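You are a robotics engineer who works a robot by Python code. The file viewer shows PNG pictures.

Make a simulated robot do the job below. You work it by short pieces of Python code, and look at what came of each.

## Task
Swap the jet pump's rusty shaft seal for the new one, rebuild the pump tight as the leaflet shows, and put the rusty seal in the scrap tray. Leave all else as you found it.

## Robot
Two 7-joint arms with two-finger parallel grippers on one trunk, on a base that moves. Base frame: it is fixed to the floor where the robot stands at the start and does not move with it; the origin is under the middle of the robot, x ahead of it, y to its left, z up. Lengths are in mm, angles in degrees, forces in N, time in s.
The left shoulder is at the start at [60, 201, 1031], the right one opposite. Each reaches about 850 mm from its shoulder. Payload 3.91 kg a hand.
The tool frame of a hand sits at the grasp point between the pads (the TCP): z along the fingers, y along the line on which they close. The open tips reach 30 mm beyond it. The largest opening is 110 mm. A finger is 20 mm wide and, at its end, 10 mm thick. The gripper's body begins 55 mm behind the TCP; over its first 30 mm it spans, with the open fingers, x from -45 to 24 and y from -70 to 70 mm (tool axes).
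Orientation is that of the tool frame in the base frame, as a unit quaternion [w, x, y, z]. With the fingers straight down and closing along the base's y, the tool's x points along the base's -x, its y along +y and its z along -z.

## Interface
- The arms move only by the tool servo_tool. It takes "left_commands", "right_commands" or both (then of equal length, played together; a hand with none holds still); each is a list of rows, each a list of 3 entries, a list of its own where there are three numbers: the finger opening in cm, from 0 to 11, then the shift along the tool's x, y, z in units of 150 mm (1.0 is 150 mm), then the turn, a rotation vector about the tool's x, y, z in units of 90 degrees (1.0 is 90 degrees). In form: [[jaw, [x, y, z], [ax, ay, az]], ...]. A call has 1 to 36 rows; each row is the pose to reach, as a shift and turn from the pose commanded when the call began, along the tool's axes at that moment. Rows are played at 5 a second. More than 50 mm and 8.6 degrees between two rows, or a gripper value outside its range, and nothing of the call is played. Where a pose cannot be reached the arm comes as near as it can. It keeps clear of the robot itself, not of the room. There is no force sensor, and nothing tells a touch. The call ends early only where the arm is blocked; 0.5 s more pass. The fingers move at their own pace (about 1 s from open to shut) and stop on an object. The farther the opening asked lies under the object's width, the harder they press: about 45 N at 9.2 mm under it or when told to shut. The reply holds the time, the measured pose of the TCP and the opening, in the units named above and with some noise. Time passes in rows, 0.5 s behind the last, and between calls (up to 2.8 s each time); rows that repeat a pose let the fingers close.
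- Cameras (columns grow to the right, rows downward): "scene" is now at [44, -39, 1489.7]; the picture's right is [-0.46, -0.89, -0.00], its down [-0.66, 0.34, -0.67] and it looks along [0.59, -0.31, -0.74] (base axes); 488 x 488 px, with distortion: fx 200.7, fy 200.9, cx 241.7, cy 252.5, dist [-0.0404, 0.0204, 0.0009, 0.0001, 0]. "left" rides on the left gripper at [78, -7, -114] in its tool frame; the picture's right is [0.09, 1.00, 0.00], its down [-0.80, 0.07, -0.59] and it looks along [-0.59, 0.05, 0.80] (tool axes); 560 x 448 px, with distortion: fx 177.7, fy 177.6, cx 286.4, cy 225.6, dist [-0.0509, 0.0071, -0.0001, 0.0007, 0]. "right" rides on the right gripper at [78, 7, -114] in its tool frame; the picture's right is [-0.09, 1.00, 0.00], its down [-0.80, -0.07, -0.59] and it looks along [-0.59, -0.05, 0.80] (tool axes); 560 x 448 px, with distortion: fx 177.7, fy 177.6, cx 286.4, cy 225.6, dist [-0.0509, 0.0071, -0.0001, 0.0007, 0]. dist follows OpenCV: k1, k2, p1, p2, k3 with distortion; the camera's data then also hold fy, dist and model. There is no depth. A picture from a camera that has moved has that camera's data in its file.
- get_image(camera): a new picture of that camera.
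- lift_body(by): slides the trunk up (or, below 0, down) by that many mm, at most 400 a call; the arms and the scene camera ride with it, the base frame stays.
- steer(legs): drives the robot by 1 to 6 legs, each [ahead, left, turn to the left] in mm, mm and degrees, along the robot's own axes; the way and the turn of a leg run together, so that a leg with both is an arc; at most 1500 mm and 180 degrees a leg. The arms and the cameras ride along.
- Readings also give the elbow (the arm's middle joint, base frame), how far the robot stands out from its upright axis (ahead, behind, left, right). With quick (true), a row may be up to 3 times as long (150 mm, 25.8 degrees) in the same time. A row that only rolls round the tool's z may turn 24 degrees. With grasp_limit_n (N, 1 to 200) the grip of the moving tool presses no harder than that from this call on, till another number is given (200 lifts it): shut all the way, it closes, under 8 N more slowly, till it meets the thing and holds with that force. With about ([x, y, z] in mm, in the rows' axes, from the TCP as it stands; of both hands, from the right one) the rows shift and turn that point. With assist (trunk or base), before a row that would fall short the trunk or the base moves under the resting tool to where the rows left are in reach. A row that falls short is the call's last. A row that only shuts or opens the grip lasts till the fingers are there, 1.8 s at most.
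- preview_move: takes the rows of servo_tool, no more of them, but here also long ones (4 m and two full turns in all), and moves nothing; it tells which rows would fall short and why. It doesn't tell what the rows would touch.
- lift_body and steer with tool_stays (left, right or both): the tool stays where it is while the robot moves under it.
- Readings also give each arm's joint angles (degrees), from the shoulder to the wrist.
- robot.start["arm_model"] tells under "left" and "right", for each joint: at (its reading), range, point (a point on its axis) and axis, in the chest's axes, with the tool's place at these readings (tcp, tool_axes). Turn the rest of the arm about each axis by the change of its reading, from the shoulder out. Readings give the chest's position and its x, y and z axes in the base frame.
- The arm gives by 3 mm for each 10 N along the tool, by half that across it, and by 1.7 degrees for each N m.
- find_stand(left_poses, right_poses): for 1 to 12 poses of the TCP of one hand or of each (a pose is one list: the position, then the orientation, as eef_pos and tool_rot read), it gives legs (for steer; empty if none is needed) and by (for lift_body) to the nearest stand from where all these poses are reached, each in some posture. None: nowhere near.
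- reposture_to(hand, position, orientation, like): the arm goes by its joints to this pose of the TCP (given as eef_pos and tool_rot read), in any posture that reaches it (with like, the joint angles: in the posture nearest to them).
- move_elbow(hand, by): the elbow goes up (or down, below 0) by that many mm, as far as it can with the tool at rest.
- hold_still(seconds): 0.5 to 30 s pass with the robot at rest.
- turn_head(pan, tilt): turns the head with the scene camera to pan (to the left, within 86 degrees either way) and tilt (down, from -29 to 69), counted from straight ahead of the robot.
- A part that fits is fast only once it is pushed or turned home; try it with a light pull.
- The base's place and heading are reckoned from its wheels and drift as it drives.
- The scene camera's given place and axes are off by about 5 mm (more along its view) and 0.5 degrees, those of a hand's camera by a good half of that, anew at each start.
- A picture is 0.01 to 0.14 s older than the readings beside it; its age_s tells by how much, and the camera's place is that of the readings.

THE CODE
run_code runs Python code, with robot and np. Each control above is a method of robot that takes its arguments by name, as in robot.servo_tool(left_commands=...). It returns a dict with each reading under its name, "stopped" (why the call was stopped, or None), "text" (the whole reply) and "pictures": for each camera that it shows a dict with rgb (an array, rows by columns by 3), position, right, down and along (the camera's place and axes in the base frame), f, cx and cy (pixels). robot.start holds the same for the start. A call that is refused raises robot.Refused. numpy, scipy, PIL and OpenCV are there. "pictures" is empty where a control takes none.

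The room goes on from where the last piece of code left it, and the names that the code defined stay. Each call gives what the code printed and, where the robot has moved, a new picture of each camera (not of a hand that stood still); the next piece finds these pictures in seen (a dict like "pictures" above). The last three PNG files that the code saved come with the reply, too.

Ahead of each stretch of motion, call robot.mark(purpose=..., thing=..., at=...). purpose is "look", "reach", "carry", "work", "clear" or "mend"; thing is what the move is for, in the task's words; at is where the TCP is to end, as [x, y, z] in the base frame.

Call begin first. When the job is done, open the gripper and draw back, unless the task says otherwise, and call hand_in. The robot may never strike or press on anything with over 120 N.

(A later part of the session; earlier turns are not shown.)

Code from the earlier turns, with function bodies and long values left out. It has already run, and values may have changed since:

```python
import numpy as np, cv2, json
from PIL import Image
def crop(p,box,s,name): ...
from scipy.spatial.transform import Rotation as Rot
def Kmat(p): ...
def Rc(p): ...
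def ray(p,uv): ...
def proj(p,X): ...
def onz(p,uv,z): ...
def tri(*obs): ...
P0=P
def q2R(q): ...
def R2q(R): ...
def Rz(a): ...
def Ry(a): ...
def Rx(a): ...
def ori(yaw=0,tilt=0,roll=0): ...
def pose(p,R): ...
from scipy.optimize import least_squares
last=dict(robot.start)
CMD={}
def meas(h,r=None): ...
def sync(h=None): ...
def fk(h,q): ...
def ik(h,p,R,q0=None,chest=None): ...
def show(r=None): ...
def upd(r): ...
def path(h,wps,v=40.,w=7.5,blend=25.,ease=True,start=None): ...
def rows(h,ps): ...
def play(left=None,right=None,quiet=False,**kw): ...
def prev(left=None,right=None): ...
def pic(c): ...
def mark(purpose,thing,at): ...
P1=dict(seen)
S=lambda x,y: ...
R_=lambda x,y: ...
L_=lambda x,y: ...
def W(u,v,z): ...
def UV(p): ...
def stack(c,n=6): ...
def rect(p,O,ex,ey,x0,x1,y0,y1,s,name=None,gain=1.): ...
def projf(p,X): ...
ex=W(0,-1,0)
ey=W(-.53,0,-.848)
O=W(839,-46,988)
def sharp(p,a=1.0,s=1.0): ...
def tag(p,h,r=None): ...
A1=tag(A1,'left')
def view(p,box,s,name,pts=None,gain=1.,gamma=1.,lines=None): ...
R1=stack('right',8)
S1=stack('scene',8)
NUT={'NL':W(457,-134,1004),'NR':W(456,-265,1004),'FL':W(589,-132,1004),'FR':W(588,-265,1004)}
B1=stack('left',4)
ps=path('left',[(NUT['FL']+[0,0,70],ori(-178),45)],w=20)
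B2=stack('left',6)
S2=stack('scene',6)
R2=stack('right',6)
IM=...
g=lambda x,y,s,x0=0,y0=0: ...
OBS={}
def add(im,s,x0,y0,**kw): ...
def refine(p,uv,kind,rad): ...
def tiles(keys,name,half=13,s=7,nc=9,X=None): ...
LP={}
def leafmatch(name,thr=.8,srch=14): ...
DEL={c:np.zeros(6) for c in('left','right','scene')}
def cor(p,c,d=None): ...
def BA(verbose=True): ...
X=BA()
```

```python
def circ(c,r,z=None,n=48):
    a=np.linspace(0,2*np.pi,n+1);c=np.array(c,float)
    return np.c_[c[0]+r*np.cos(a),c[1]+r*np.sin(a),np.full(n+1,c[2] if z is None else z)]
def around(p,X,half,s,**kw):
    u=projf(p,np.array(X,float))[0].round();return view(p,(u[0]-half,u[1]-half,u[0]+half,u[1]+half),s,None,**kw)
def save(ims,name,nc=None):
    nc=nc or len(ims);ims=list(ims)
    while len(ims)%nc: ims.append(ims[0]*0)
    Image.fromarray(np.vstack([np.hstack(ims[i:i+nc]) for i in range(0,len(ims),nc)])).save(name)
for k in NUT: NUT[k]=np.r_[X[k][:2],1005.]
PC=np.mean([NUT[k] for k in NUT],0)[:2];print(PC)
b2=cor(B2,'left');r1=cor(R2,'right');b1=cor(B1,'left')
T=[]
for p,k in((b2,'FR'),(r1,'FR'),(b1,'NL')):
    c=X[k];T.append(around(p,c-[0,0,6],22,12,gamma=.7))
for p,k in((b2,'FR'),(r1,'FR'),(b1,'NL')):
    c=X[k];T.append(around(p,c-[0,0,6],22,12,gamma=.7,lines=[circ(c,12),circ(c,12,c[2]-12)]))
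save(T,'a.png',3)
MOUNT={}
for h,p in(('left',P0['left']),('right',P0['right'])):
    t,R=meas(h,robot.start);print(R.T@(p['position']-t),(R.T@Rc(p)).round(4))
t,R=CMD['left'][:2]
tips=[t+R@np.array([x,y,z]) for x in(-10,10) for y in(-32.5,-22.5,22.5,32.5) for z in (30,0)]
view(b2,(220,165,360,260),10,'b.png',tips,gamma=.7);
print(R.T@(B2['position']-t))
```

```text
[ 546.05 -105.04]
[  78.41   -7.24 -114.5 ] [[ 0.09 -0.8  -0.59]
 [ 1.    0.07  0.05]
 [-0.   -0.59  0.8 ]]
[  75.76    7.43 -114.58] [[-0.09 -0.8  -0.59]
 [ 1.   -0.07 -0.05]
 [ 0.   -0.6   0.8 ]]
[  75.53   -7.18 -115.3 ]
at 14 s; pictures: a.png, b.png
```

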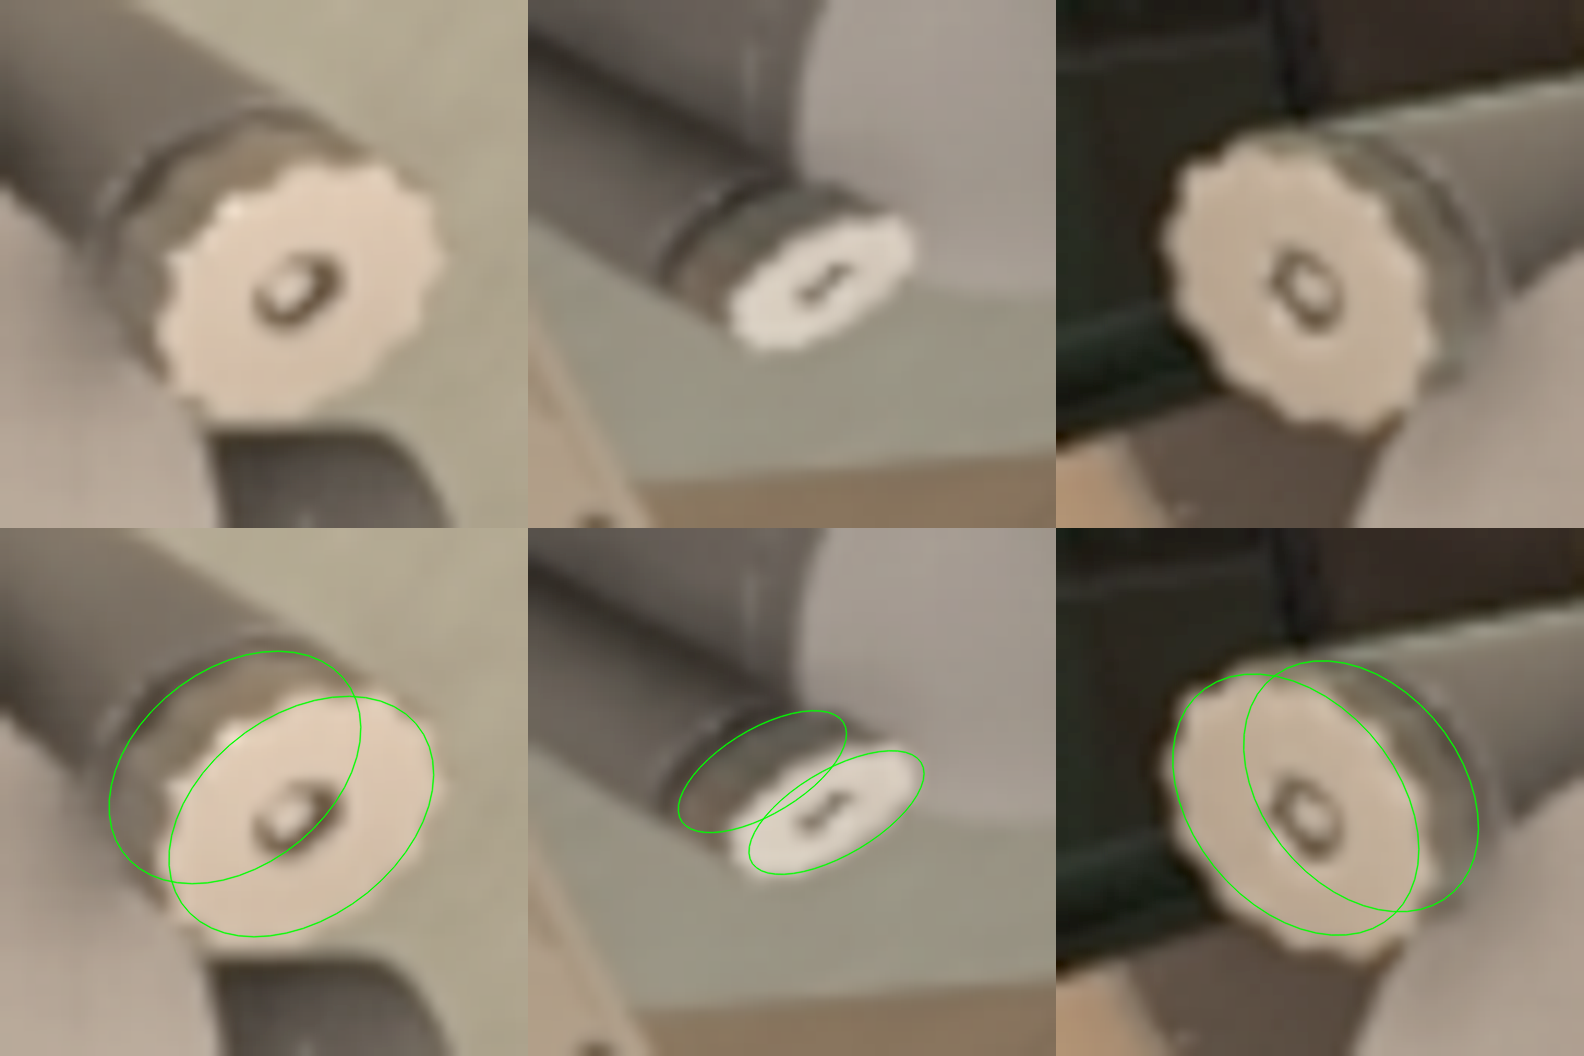

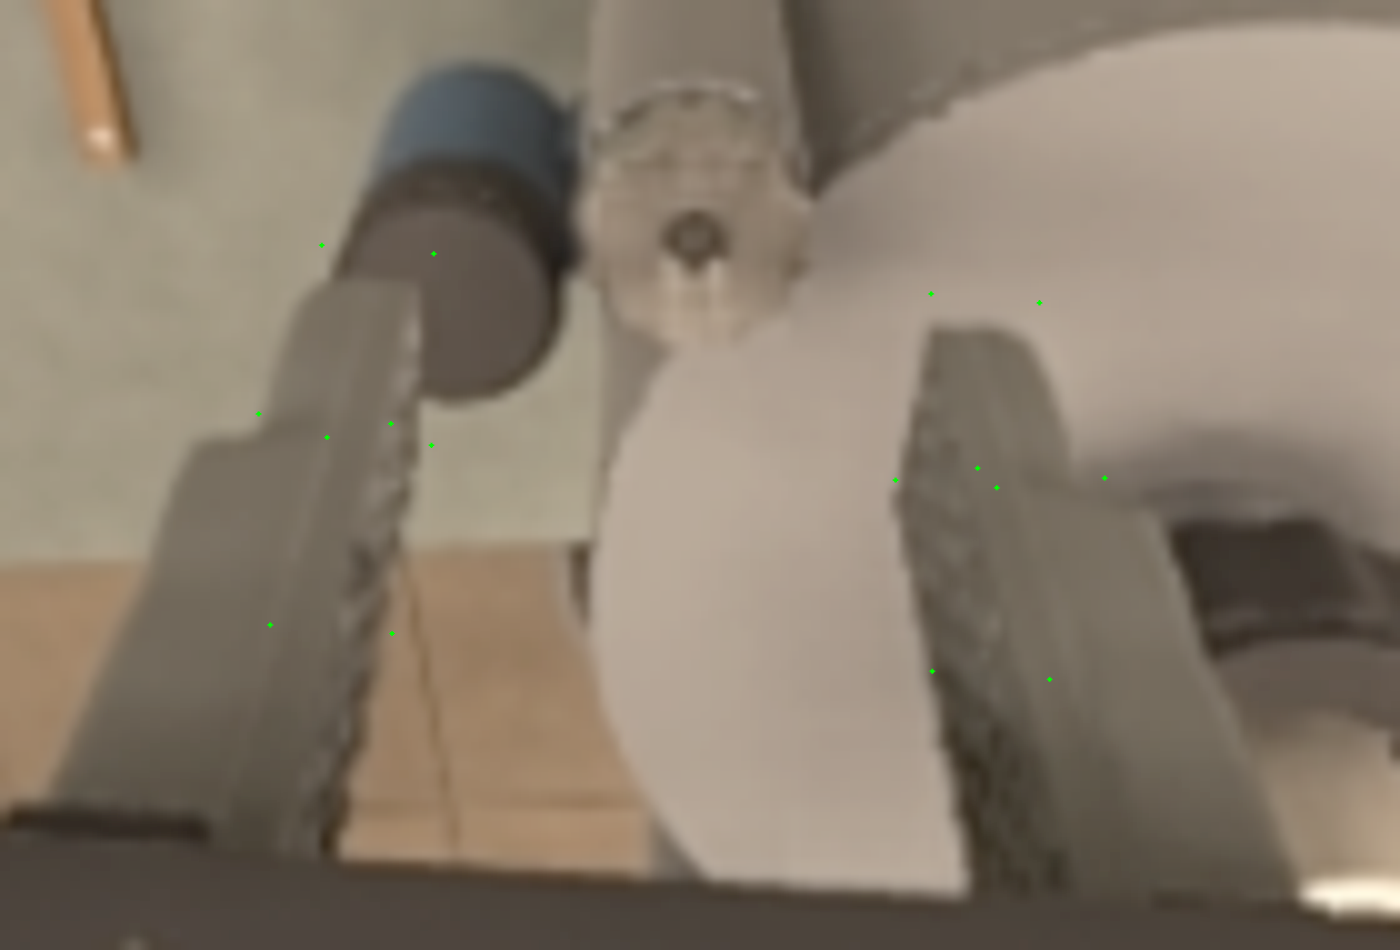

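```python
for c in('left','right'):
    for i in range(4):
        p=pic(c);print(c,p['position'],Rc(p)[:,2]*100,p['age_s'])
for h,p in(('left',B2),('right',R2)):
    t,R=meas(h);print(h,'cam in measured tool',R.T@(p['position']-t))
    a,B,_=fk(h,last[h+'_joint angles']);C=np.array(last['chest axes']).T
    print(' fk',C@a+last['chest position'],t,CMD[h][0])
print(np.array(last['chest axes']))
print(P1['left']['position'],P1['right']['position'],R1['position'],R2['position'])
for h,t,q in(('left',[535.6,-238.6,1227.4],[-0.001,-0.087,0.996,0.0]),('right',[558.9,-609.0,1157.1],[-0.001,-0.087,0.996,0.001])):
    print(h,q2R(q).T@(P1[h]['position']-t))
print(q2R([-0.001,-0.087,0.996,0.001]).T@(R1['position']-[558.7,-609.,1157.2]))
```

```text
left [ 678.3  -15.8 1189.3] [-58.66  -6.85 -80.69] 0.095
left [ 678.3  -15.8 1189.3] [-58.66  -6.85 -80.69] 0.095
left [ 678.3  -15.8 1189.3] [-58.66  -6.85 -80.69] 0.095
left [ 678.3  -15.8 1189.3] [-58.66  -6.85 -80.69] 0.095
right [ 481.9 -615.1 1270.4] [ 59.03   5.32 -80.54] 0.1
right [ 481.9 -615.1 1270.4] [ 59.03   5.32 -80.54] 0.1
right [ 481.9 -615.1 1270.4] [ 59.03   5.32 -80.54] 0.1
right [ 481.9 -615.1 1270.4] [ 59.03   5.32 -80.54] 0.1
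left cam in measured tool [  78.94   -5.96 -114.39]
 fk [ 599.48  -24.2  1073.85] [ 600.3  -23.9 1074.4] [ 603.07  -25.61 1074.  ]
right cam in measured tool [  76.39    5.71 -113.25]
 fk [ 556.65 -607.82 1157.71] [ 557.9 -607.5 1157. ] [ 558.9 -609.  1157.1]
[[ 0.98  0.17 -0.  ]
 [-0.17  0.98  0.  ]
 [ 0.   -0.    1.  ]]
[ 459.8 -259.9 1340.4] [ 481.6 -615.6 1271.2] [ 481.3 -615.5 1271.4] [ 481.9 -615.1 1270.4]
left [  78.57   -7.82 -112.85]
right [  77.48    7.15 -113.94]
[  77.56    7.27 -114.04]
at 14 s; pictures: none, as the robot has not moved
```

```python
def mountR(h):
    a=np.radians(36.42);s=-1 if h=='left' else 1
    M=np.array([[0,1,0],[-np.cos(a),0,-np.sin(a)],[-np.sin(a),0,np.cos(a)]]).T
    return Rz(s*5.07)@M
MP={'left':np.array([78.1,-7,-114.]),'right':np.array([77.8,7,-114.])}
def toolof(p,h):
    U,_,Vt=np.linalg.svd(Rc(p));R=U@Vt@mountR(h).T;return np.array(p['position'])-R@MP[h],R
LOG=[]
def upd(r):
    last.update({k:v for k,v in r.items() if k!='pictures'})
    for h in('left','right'):
        if h in r.get('pictures',{}):
            t,R=meas(h);p=r['pictures'][h];tc,Rr=toolof(p,h);LOG.append((h,Rr.T@(t-tc),Rot.from_matrix(Rr.T@R).as_rotvec(degrees=True)))
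    return r
def csync(h):
    t,R=toolof(pic(h),h);d=t-CMD[h][0];e=Rot.from_matrix(R@CMD[h][1].T).as_rotvec(degrees=True)
    CMD[h][0],CMD[h][1]=t,R;print('sync',h,t,'d',d,e)
def where(h):
    t,R=toolof(pic(h),h);print('at',h,t,'off cmd',t-CMD[h][0],Rot.from_matrix(R@CMD[h][1].T).as_rotvec(degrees=True));return t,R
def cp(c): return cor(pic(c),c)
csync('left');csync('right')
def fitcirc(obs,x0,fix=None):
    def f(x):
        c=x[:2] if fix is None else fix
        return [np.linalg.norm(onz(p,uv,x[2])[:2]-c)-x[3] for p,uv in obs]
    s=least_squares(f,x0);return s.x,s.fun
l1=cor(P1['left'],'left')
ob=[(b1,g(x,y,3)) for x,y in((488,490),(560,375),(620,367),(700,382),(760,425),(826,560),(640,684))]+[(b2,g(x,y,3)) for x,y in((838,680),(930,530),(1060,502),(1130,516),(1200,625))]+[(l1,g(x,y,5,220,105)) for x,y in((438,345),(480,225),(680,118),(852,290),(810,400),(590,514))]
print(fitcirc(ob,[546,-105,993,80]))
c=np.r_[PC,993]
save([around(p,c,70,4,gamma=.7,lines=[circ(c,78),circ(c,27,1035),circ(c,15,1058)]) for p in(b1,b2,l1)],'a.png')
```

```text
sync left [ 600.85  -24.87 1075.  ] d [-2.22  0.74  1.  ] [ 0.34 -0.18  0.02]
sync right [ 559.57 -608.17 1156.3 ] d [ 0.67  0.83 -0.8 ] [ 0.07 -0.04 -0.01]
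(array([ 545.84, -106.  ,  991.47,   83.03]), array([-1.86,  0.65, -0.6 ,  0.45, -0.65,  0.79,  3.59,  0.6 ,  1.91,
       -0.5 ,  0.15, -1.43, -0.83, -0.02, -0.39,  1.17, -0.9 , -2.13]))
at 14 s; pictures: a.png
```

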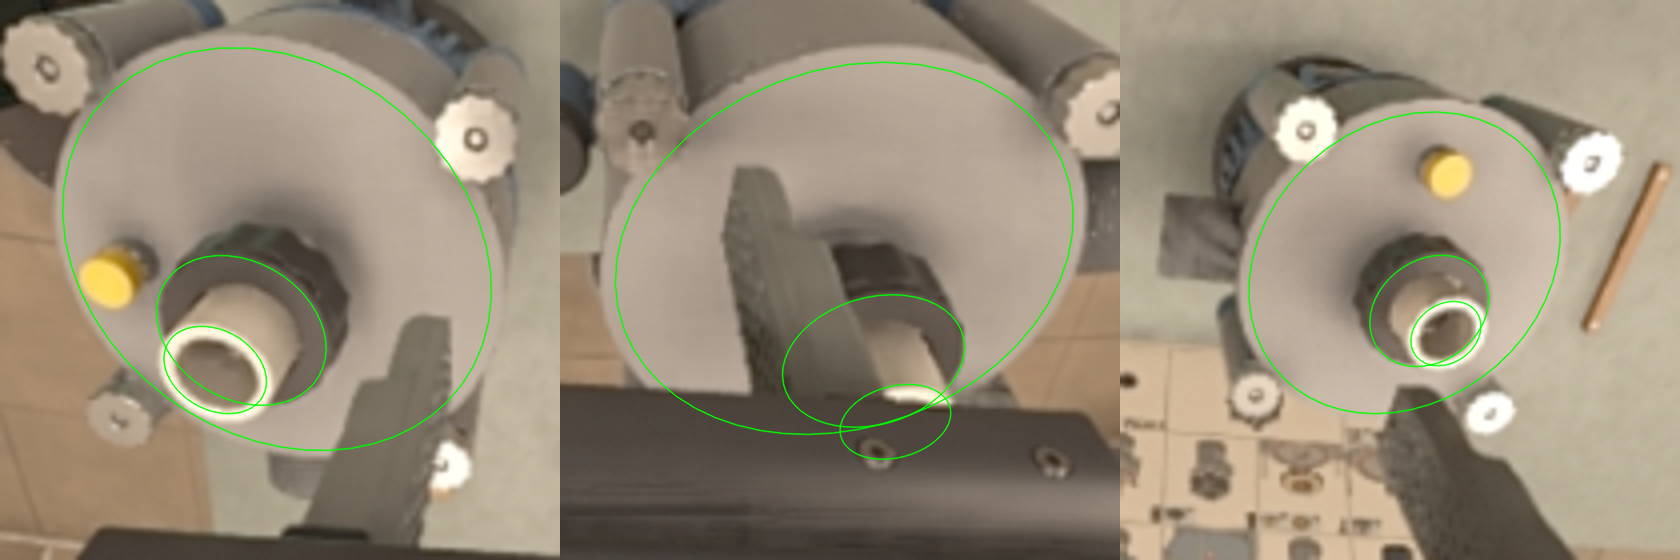

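```python
ZG=1025.3
ps=path('left',[(np.r_[NUT['FL'][:2],1052],ori(-186),42),(np.r_[NUT['FL'][:2],ZG],ori(-190),42)],v=22,blend=8)
play(left=ps)
C1=cp('left');t,R=where('left')
c=NUT['FL']
save([around(C1,c,45,8,gamma=.7),around(C1,c,45,8,gamma=.7,lines=[circ(c,12.5),circ(c,12.5,993),circ(c,3)])],'a.png')
```

```text
t 15.6 stopped None base [158.8, -238.6, 9.8] chest z 1100.3
  left [ 599.3  -28.8 1025. ] w 41.7 err [ 0.   0.  -0.3] [-0.3  0.  -0.2] q [8.8, 35.7, 34.0, 96.1, -41.1, 67.6, -158.0]
  right [ 557.8 -607.5 1157.1] w 110.0 err [-1.8  0.7  0.8] [-0.2  0.   0. ] q [-19.8, -3.2, -43.5, 94.3, -20.7, 80.3, -21.7]
at left [ 598.62  -28.34 1024.15] off cmd [-0.64  0.47 -1.15] [-0.24 -0.02 -0.19]
at 16 s; pictures: scene, left, a.png
```

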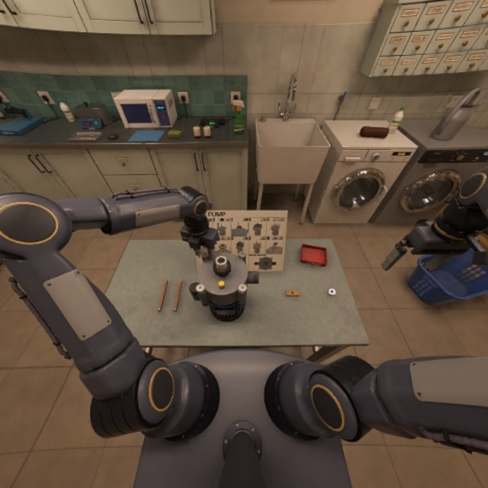

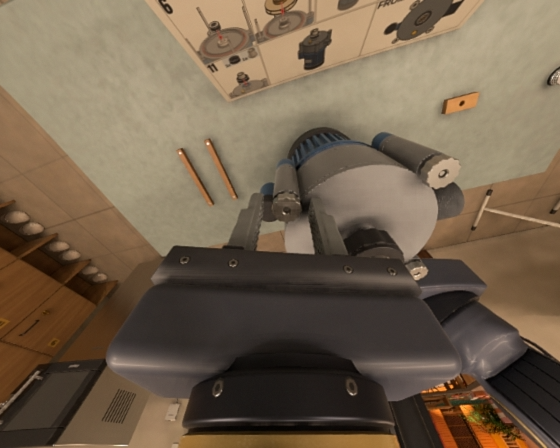

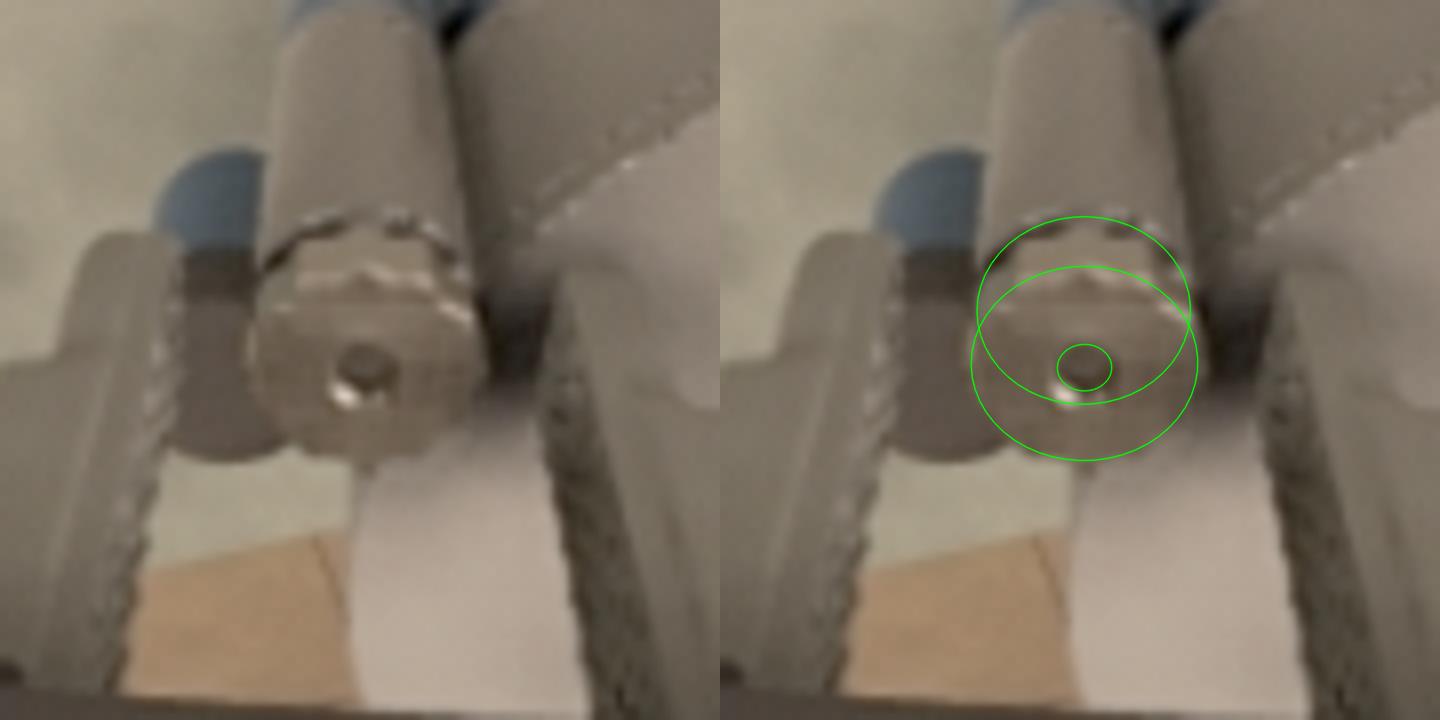

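```python
def rows(h,ps):
    p0,R0,_=CMD[h];out=[];pv=np.zeros(3)
    for p,R,j in ps:
        rv=Rot.from_matrix(R0.T@R).as_rotvec(degrees=True);m=np.linalg.norm(rv)
        if m>1e-6:
            rv=min([rv*(1+360*k/m) for k in(-1,0,1)],key=lambda a:np.linalg.norm(a-pv))
        pv=rv;out.append([float(np.clip(j/10,0,11)),[round(float(x),6) for x in R0.T@(p-p0)/150],[round(float(x),6) for x in rv/90]])
    return out
def play(left=None,right=None,quiet=False,**kw):
    D={h:list(x) for h,x in(('left',left),('right',right)) if x}
    n=max(len(x) for x in D.values())
    for h in D: D[h]+= [D[h][-1]]*(n-len(D[h]))
    i=0
    while i<n:
        m=min(36,n-i)
        r=upd(robot.servo_tool(**{h+'_commands':rows(h,D[h][i:i+m]) for h in D},**kw))
        for h in D: CMD[h]=list(D[h][i+m-1])
        i+=m
        if r['stopped']:
            print('STOPPED',r['text']);break
    if not quiet: show()
    return r
def roll(st,ang,step=22.,dz=0,jaw=None,slow=0):
    """ang>0: anticlockwise seen from above"""
    p,R,j=st;j=j if jaw is None else jaw;s=np.sign(ang)
    pre=[6,12][:slow];rest=abs(ang)-sum(pre);n=int(np.ceil(rest/step))
    A=np.cumsum(pre+[rest/n]*n)
    return [(p+[0,0,dz*a/abs(ang)],R@Rz(-s*a),j) for a in A]
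def grip(st,j): return [(st[0],st[1],j)]
mark('work','casing nut (far left)',CMD['left'][0])
a=grip(CMD['left'],0);b=roll(a[-1],320,slow=2)
r=play(left=a+b)
t,R=where('left');C2=cp('left')
save([around(C2,NUT['FL'],45,8,gamma=.7),around(cp('right'),NUT['FL'],30,12,gamma=.7)],'a.png')
```

```text
t 20.1 stopped None base [158.8, -238.5, 9.8] chest z 1100.0
  left [ 598.7  -28.1 1026.4] w 23.9 err [-0.6  0.7  1.1] [-0.3 -0.1  0.2] q [-39.7, 35.8, -34.2, 95.9, -0.3, 56.8, 130.6]
  right [ 557.8 -607.5 1157.1] w 110.0 err [-1.8  0.7  0.8] [-0.2  0.   0. ] q [-19.8, -3.1, -43.5, 94.2, -20.7, 80.4, -21.7]
at left [ 598.6   -28.63 1024.65] off cmd [-0.67  0.19 -0.65] [-0.28 -0.08  0.3 ]
at 20 s; pictures: scene, left, a.png
```

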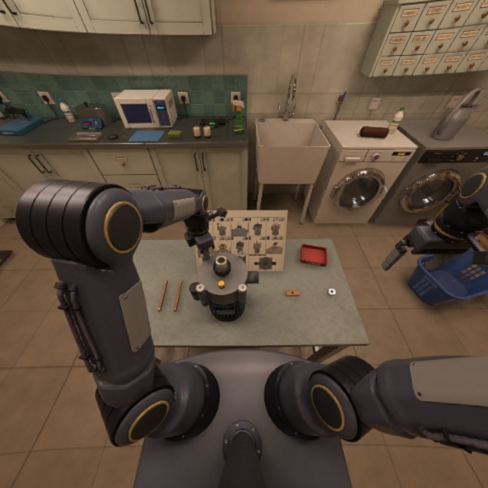

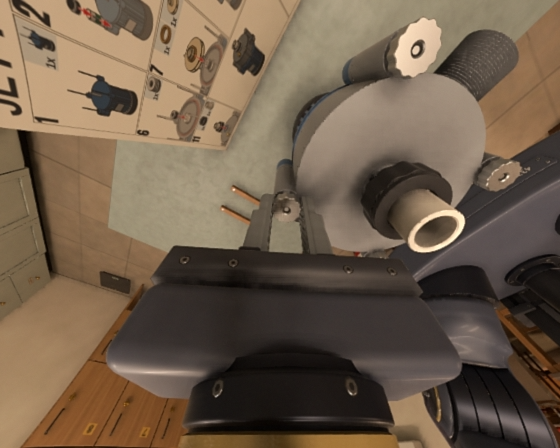

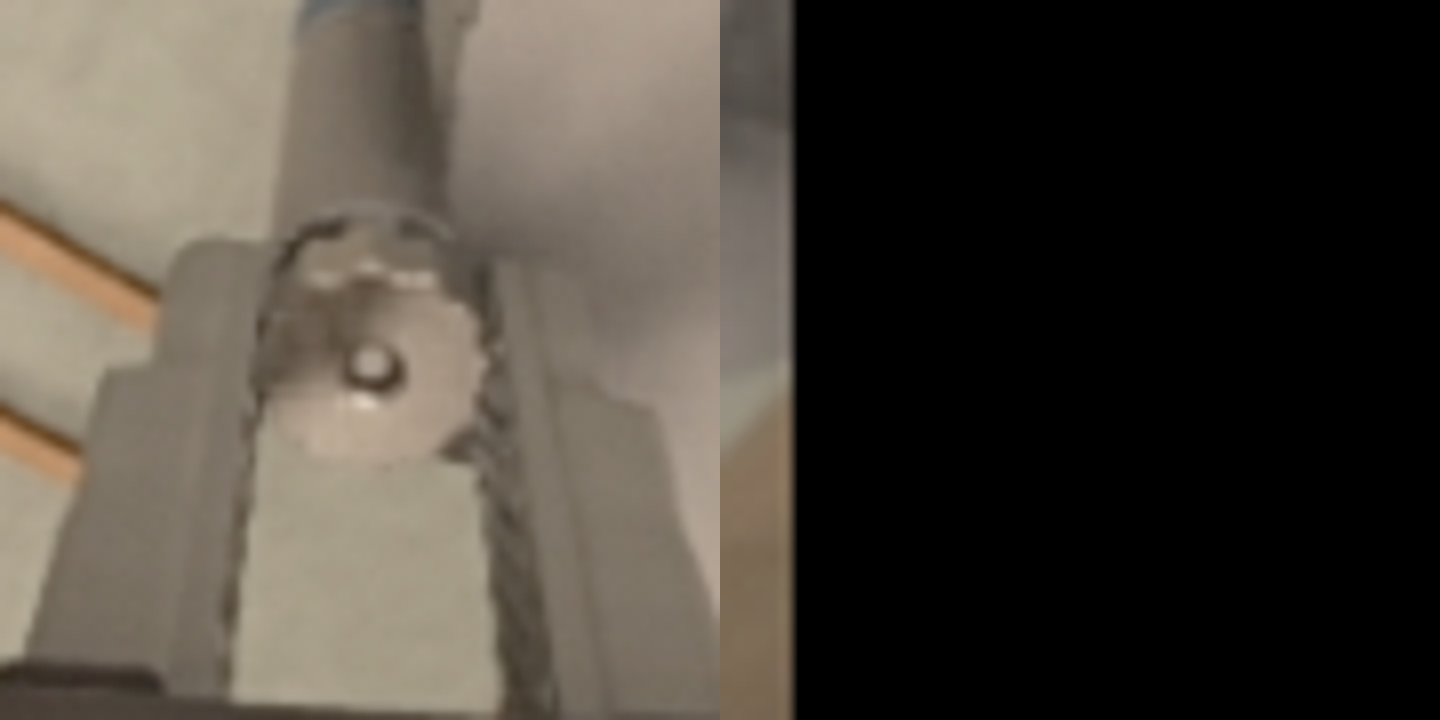

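```python
a=roll(CMD['left'],36,step=18)
p,R,j=a[-1]
a+=[(p+[0,0,2.5],R,j),(p+[0,0,5],R,j)]
r=play(left=a)
t,R=where('left');C3=cp('left')
save([view(C2,(256,175,316,235),12,None,gamma=.7),view(C3,(256,175,316,235),12,None,gamma=.7)],'a.png')
```

```text
t 21.1 stopped None base [158.8, -238.6, 9.8] chest z 1100.1
  left [ 598.8  -28.  1026.5] w 23.9 err [-0.5  0.8 -3.8] [-0.4  0.2  0.1] q [-45.7, 38.5, -43.5, 95.9, 6.9, 57.3, 160.6]
  right [ 558.3 -607.5 1157. ] w 110.0 err [-1.3  0.7  0.7] [-0.2  0.   0. ] q [-19.8, -3.2, -43.4, 94.2, -20.7, 80.5, -21.6]
at left [ 598.3   -28.63 1025.98] off cmd [-0.97  0.19 -4.32] [-0.27  0.1   0.14]
at 21 s; pictures: scene, left, a.png
```

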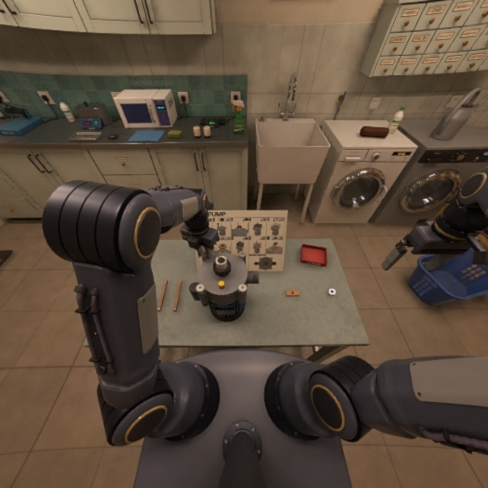

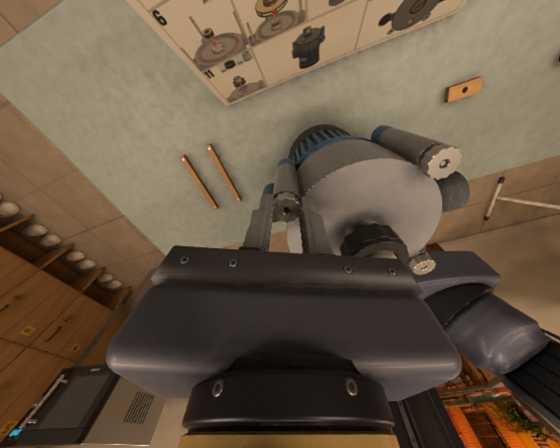

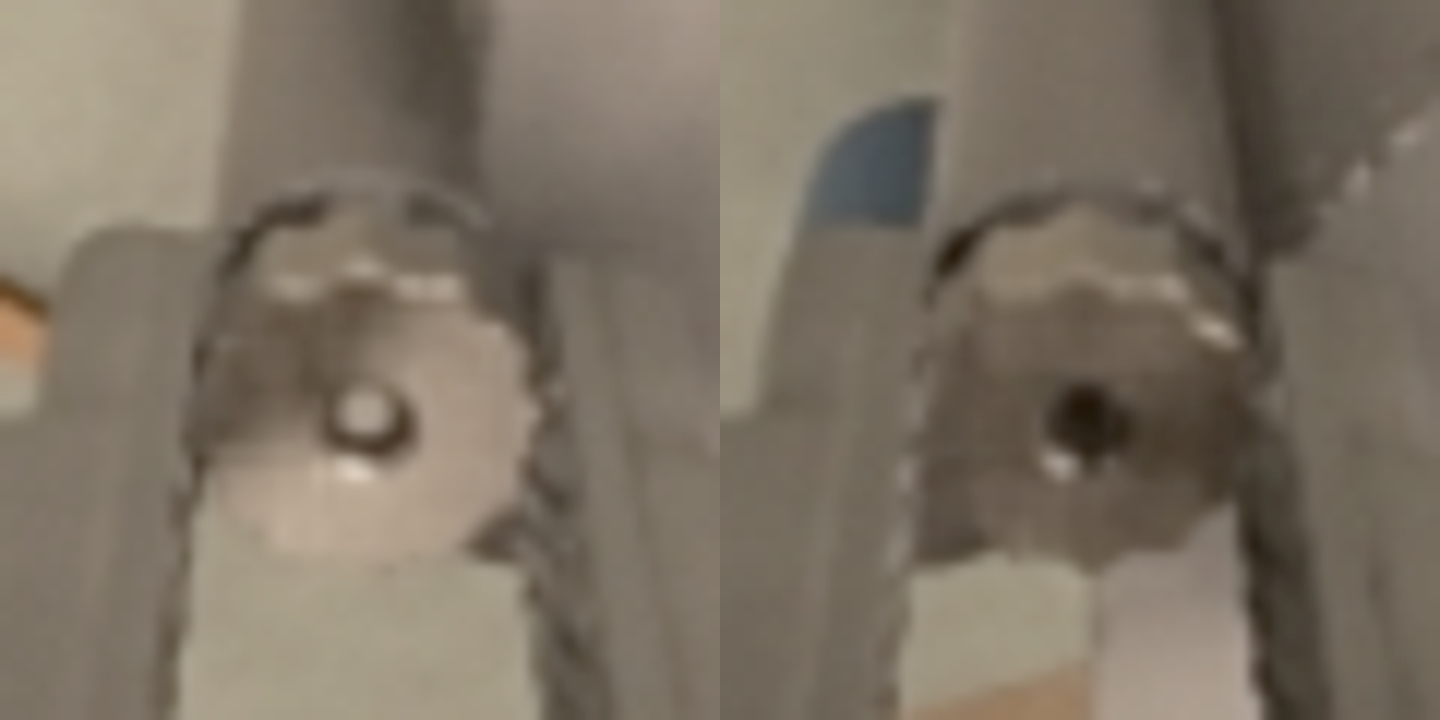

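```python
p,R,j=CMD['left'];p=np.r_[NUT['FL'][:2]+[.5,-.3],ZG+1.5]
a=[(p,R,0),(p,R,36)]
a+=roll(a[-1],-356,step=23.8)
a+=[a[-1]]
a+=grip(a[-1],0)
a+=[(p+[0,0,3],a[-1][1],0)]
a+=roll(a[-1],110)
r=play(left=a)
t,R=where('left');C4=cp('left')
save([view(C3,(256,175,316,235),12,None,gamma=.7),view(C4,(256,175,316,235),12,None,gamma=.7)],'a.png')
```

```text
t 27.9 stopped None base [158.8, -238.5, 9.8] chest z 1100.2
  left [ 598.8  -27.3 1026.3] w 23.9 err [-1.   1.8 -3.5] [-0.1 -0.2  0.4] q [-6.7, 31.9, 12.0, 96.0, -29.0, 62.1, -56.6]
  right [ 558.2 -608.5 1157.1] w 110.0 err [-1.4 -0.3  0.8] [-0.2  0.   0. ] q [-19.8, -3.2, -43.4, 94.2, -20.8, 80.4, -21.6]
at left [ 599.91  -27.03 1025.37] off cmd [ 0.14  2.08 -4.43] [-0.07  0.07  0.3 ]
at 28 s; pictures: scene, left, a.png
```

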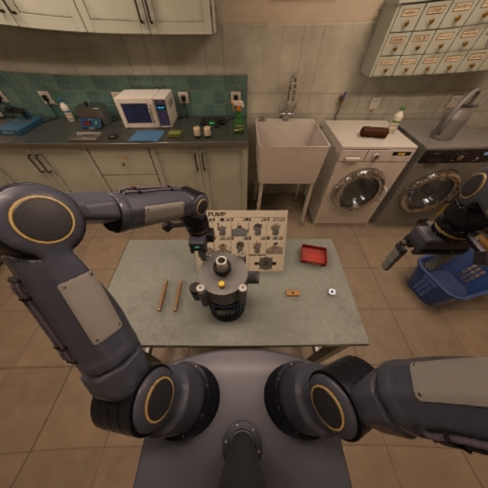

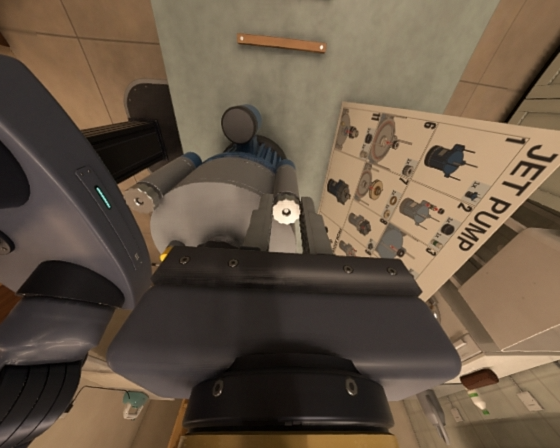

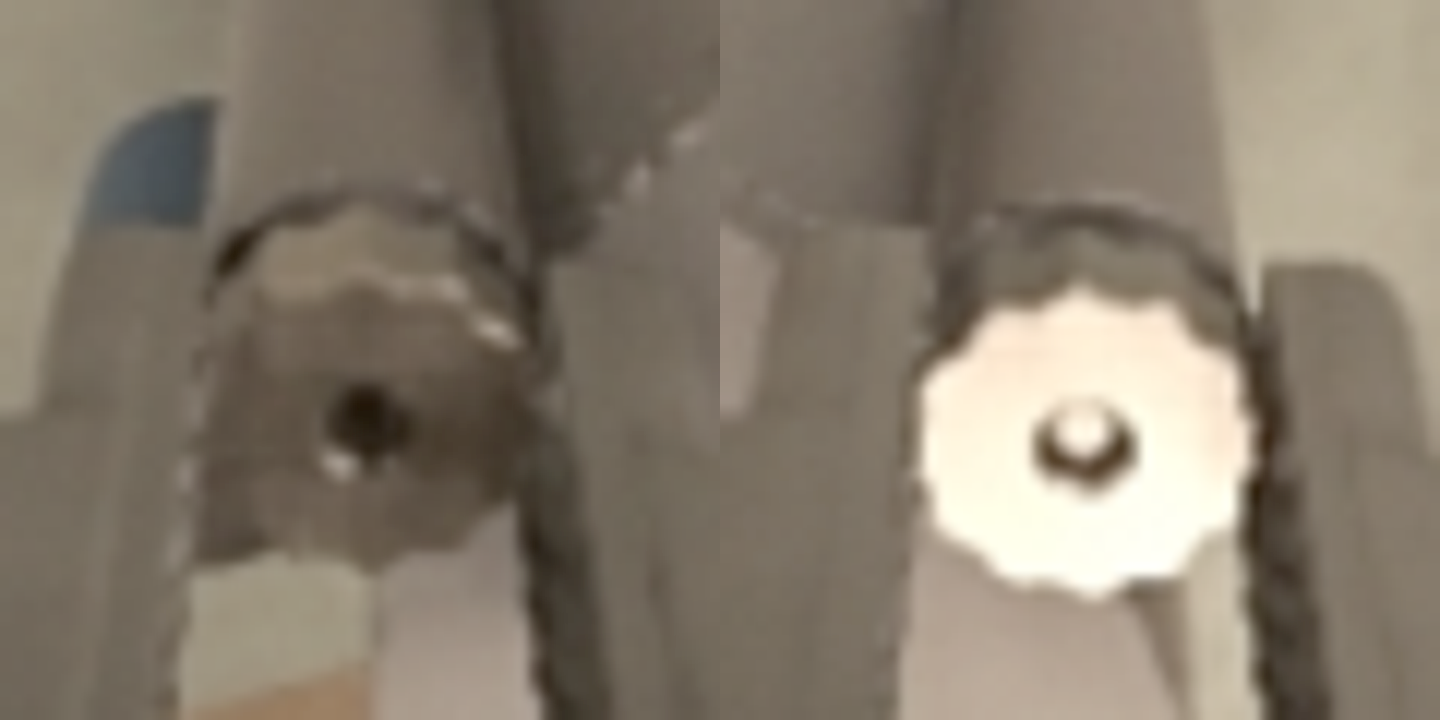

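```python
tot=466
for ang in (115,130):
    r=play(left=roll(CMD['left'],ang,step=23),quiet=True);tot+=ang
    t,R=where('left');print(tot,r['left_eef_pos'],r['left_joint angles'],r['stopped'])
    if t[2]-CMD['left'][0][2]>-1.8: break
C5=cp('left')
save([view(C4,(256,175,316,235),12,None,gamma=.7),view(C5,(256,175,316,235),12,None,gamma=.7)],'a.png')
```

```text
at left [ 598.39  -29.58 1025.62] off cmd [-1.38 -0.47 -4.18] [-0.34  0.46  0.16]
581 [599.3, -29.5, 1025.4] [-24.5, 32.1, -12.4, 95.8, -14.6, 58.7, 47.2] None
at left [ 600.37  -28.19 1026.44] off cmd [ 0.6   0.92 -3.36] [-0.33  0.01  0.28]
711 [600.4, -29.1, 1026.0] [-44.6, 38.2, -42.0, 95.7, 6.0, 57.2, 160.5] None
at 31 s; pictures: scene, left, a.png
```

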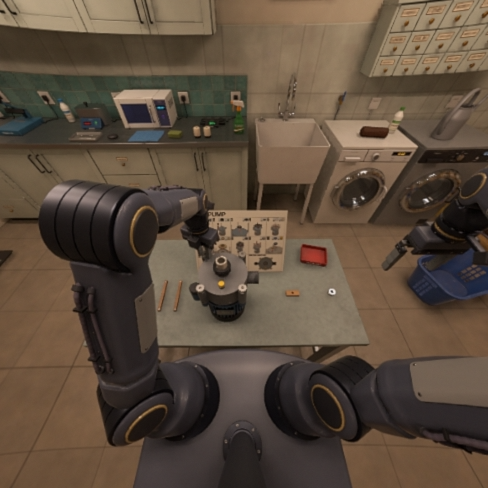

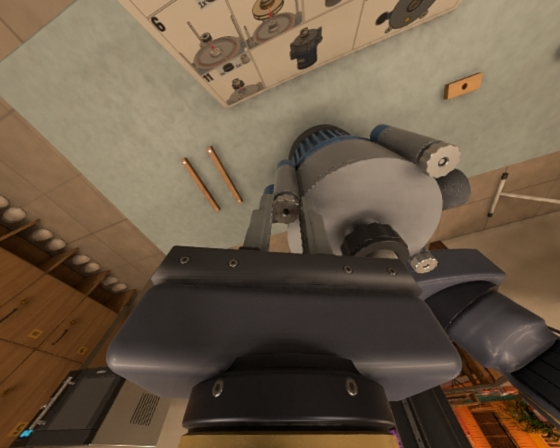

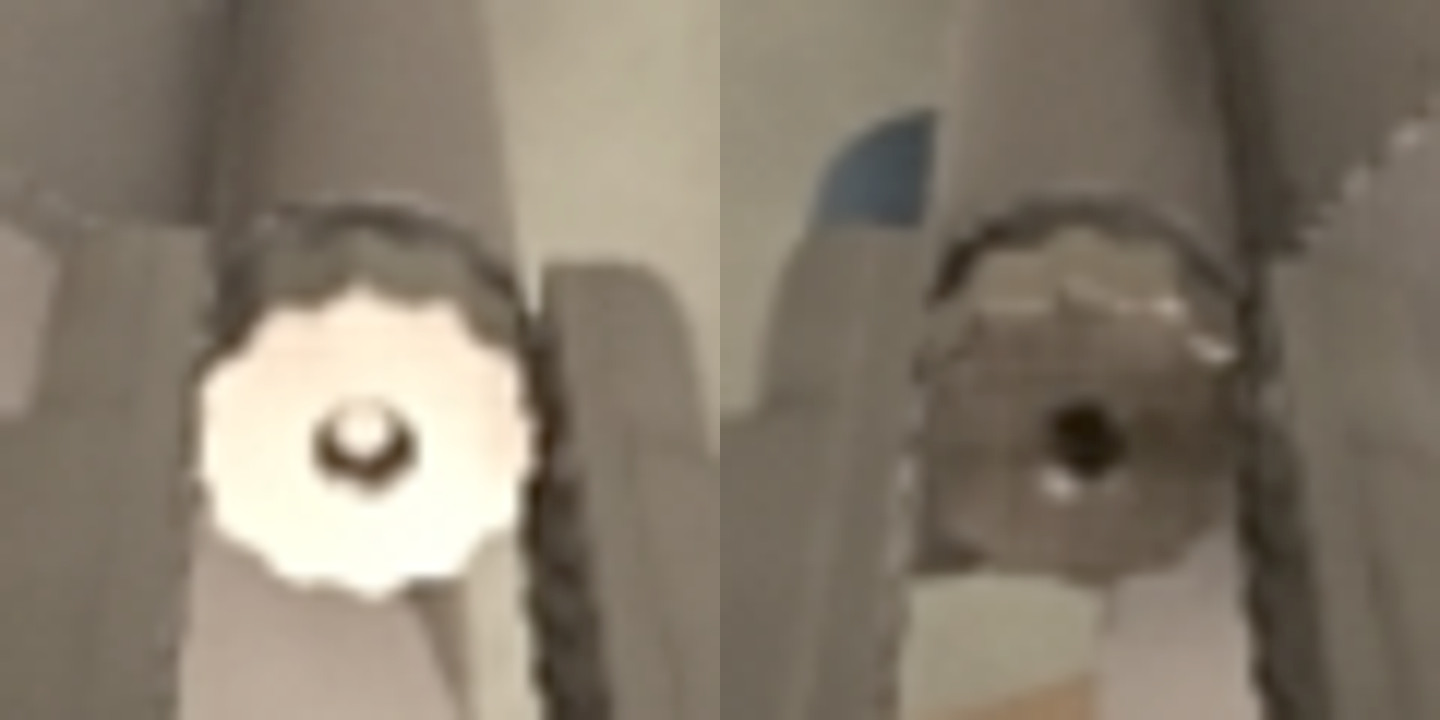

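```python
p,R,j=CMD['left'];p=np.r_[NUT['FL'][:2]+[-.3,0],ZG+2.5]
a=[(p,R,0),(p,R,36)]
a+=roll(a[-1],-356,step=23.8)
a+=[a[-1]]
a+=grip(a[-1],0)
a+=[(p+[0,0,3.5],a[-1][1],0)]
a+=roll(a[-1],115,step=23)
r=play(left=a);tot+=115
t,R=where('left');print(tot)
if t[2]-CMD['left'][0][2]<-2.2:
  for ang in (115,130):
    r=play(left=roll(CMD['left'],ang,step=23),quiet=True);tot+=ang
    t,R=where('left');print(tot,r['left_eef_pos'],r['left_joint angles'],r['stopped'])
    if t[2]-CMD['left'][0][2]>-1.8: break
C6=cp('left')
save([view(C5,(256,175,316,235),12,None,gamma=.7),view(C6,(256,175,316,235),12,None,gamma=.7)],'a.png')
```

```text
t 37.2 stopped None base [158.8, -238.6, 9.8] chest z 1100.8
  left [ 599.3  -27.7 1026.6] w 23.6 err [ 0.3  1.1 -4.7] [-0.4  0.  -0. ] q [-6.7, 31.8, 11.9, 96.0, -28.5, 62.0, -53.3]
  right [ 558.  -607.9 1157.3] w 110.0 err [-1.6  0.3  1. ] [-0.2  0.   0. ] q [-19.8, -3.2, -43.5, 94.3, -20.7, 80.3, -21.6]
at left [ 598.9   -28.07 1027.13] off cmd [-0.06  0.74 -4.17] [-0.46 -0.05 -0.13]
826
at left [ 599.21  -28.31 1027.77] off cmd [ 0.24  0.5  -3.53] [-0.25 -0.1   0.2 ]
941 [599.2, -28.2, 1027.0] [-23.6, 31.7, -11.1, 95.9, -15.7, 58.6, 52.0] None
at left [ 598.27  -27.41 1028.79] off cmd [-0.7   1.4  -2.51] [-0.41  0.1   0.17]
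1071 [600.2, -29.5, 1029.1] [-45.0, 38.0, -42.5, 95.7, 6.1, 57.5, 164.3] None
at 40 s; pictures: scene, left, a.png
```

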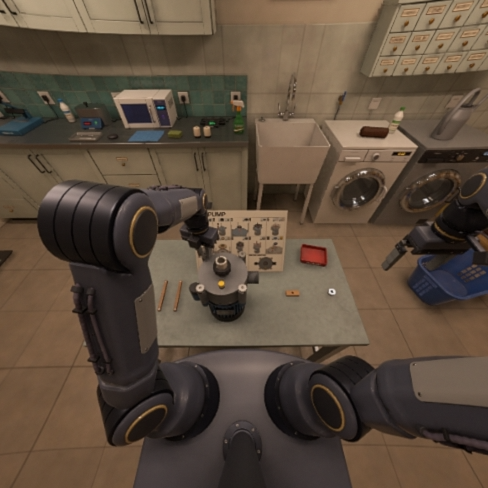

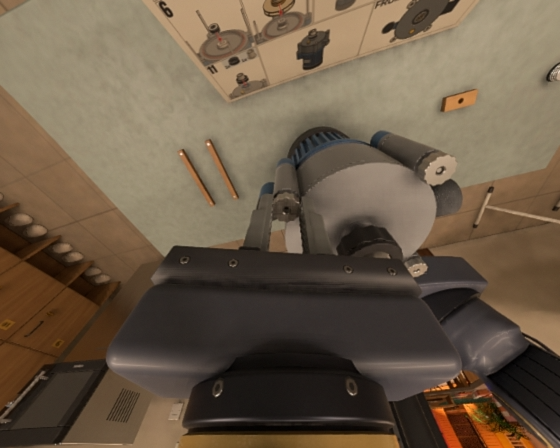

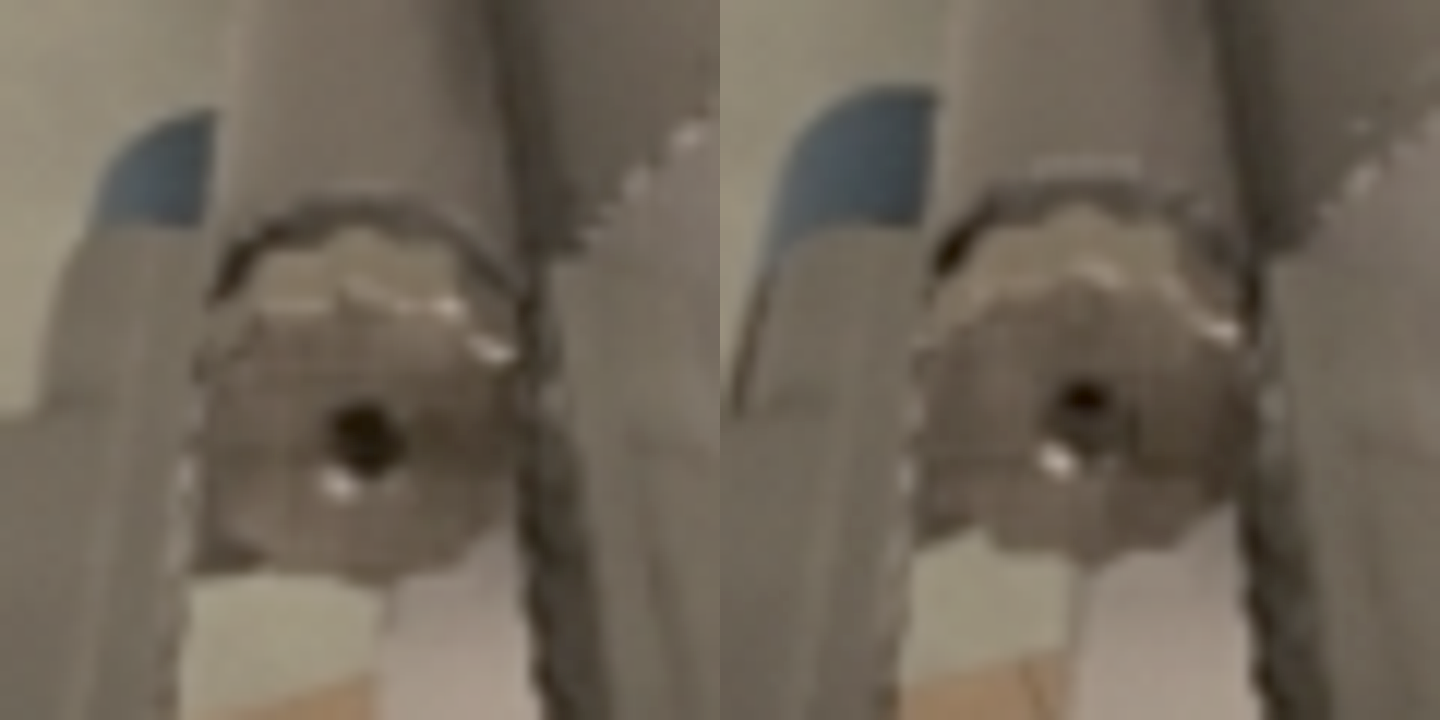

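```python
p,R,j=CMD['left']
r=play(left=[(p+[0,0,3.5],R,0)])
t,R=where('left')
C7=cp('left')
save([view(C6,(256,175,316,235),12,None,gamma=.7),view(C7,(256,175,316,235),12,None,gamma=.7)],'a.png')
for h in('left','right'):
    L=[l for l in LOG if l[0]==h]
    if L: print(h,len(L),np.mean([l[1] for l in L],0),np.std([l[1] for l in L],0),np.mean([l[2] for l in L],0),np.std([l[2] for l in L],0))
```

```text
t 40.6 stopped None base [158.8, -238.5, 9.8] chest z 1100.4
  left [ 600.3  -29.5 1029.1] w 24.0 err [ 1.3 -0.7 -5.7] [-0.4  0.2 -0. ] q [-46.5, 38.8, -44.7, 95.7, 7.8, 57.9, 162.8]
  right [ 558.8 -609.6 1156.3] w 110.0 err [-0.8 -1.4 -0. ] [-0.2  0.1  0. ] q [-19.8, -3.2, -43.5, 94.3, -20.8, 80.4, -21.6]
at left [ 599.41  -29.29 1028.58] off cmd [ 0.44 -0.48 -6.22] [-0.23  0.3  -0.03]
at 41 s; pictures: scene, a.png
```

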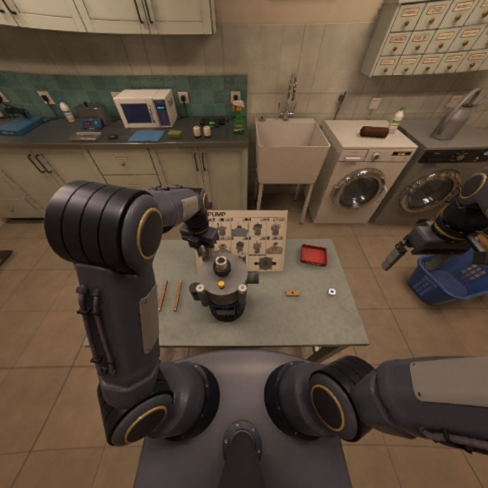

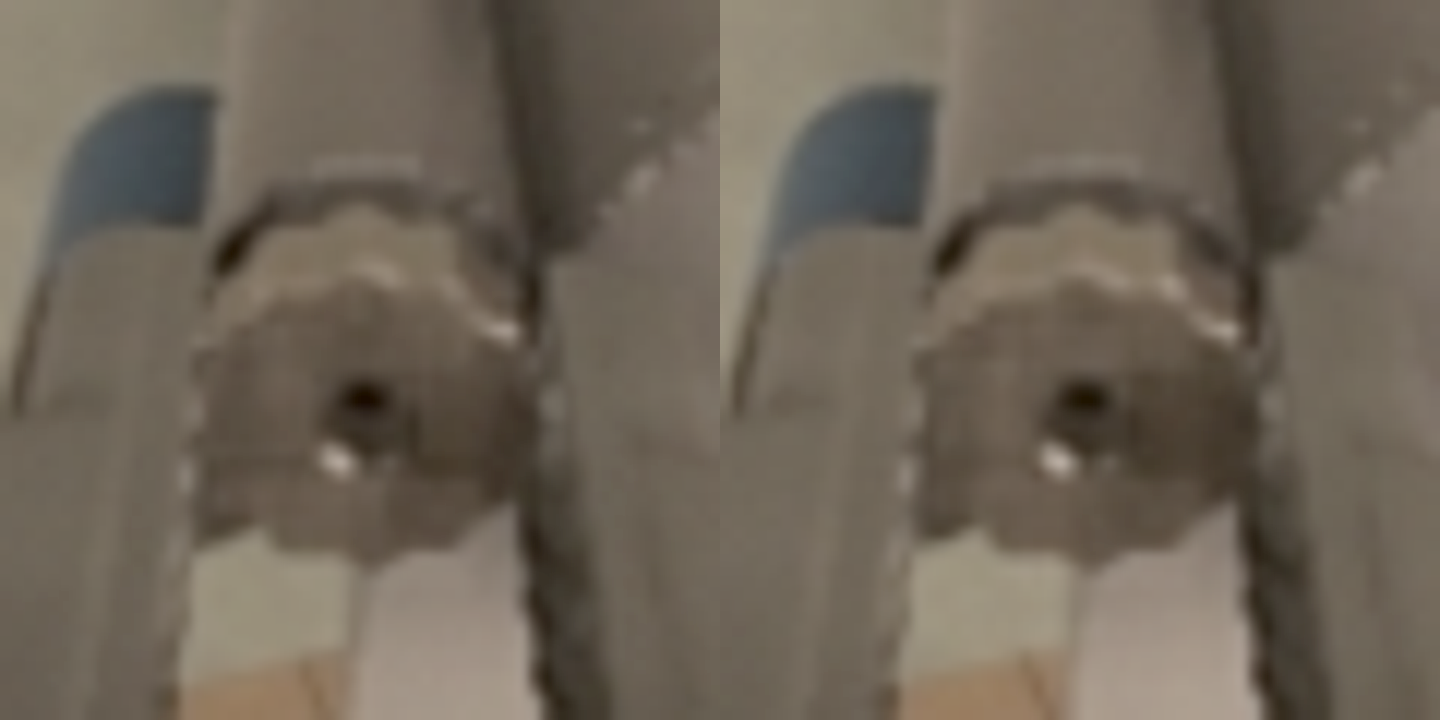

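```python
p,R,j=CMD['left'];p=np.r_[NUT['FL'][:2]+[0,0],ZG+3.3]
a=[(p,R,0),(p,R,36)]
a+=roll(a[-1],-356,step=23.8)
a+=[a[-1]]
a+=grip(a[-1],0)
a+=[(p+[0,0,4.5],a[-1][1],0)]
a+=roll(a[-1],92,step=23)
r=play(left=a);tot+=92
t,R=where('left');print(tot)
dz=lambda h,t:(t[2]+last[h+'_eef_pos'][2])/2-CMD[h][0][2]
if dz('left',t)<-2.2:
  for ang in (132,132):
    r=play(left=roll(CMD['left'],ang,step=23),quiet=True);tot+=ang
    t,R=where('left');print(tot,r['left_eef_pos'],r['left_joint angles'],r['stopped'])
    if dz('left',t)>-2: break
C8=cp('left')
save([view(C7,(256,175,316,235),12,None,gamma=.7),view(C8,(256,175,316,235),12,None,gamma=.7)],'a.png')
```

```text
t 47.1 stopped None base [158.8, -238.6, 9.8] chest z 1100.7
  left [ 599.1  -27.7 1031.7] w 23.9 err [-0.2  1.1 -1.4] [-0.6  0.1  0.1] q [-4.6, 31.9, 15.1, 95.4, -29.8, 63.7, -71.1]
  right [ 558.  -608.  1156.5] w 110.0 err [-1.6  0.2  0.2] [-0.2  0.   0. ] q [-19.8, -3.2, -43.5, 94.3, -20.7, 80.3, -21.7]
at left [ 599.77  -28.24 1032.02] off cmd [ 0.51  0.57 -1.08] [-0.52  0.21  0.08]
1163
at 47 s; pictures: scene, left, a.png
```

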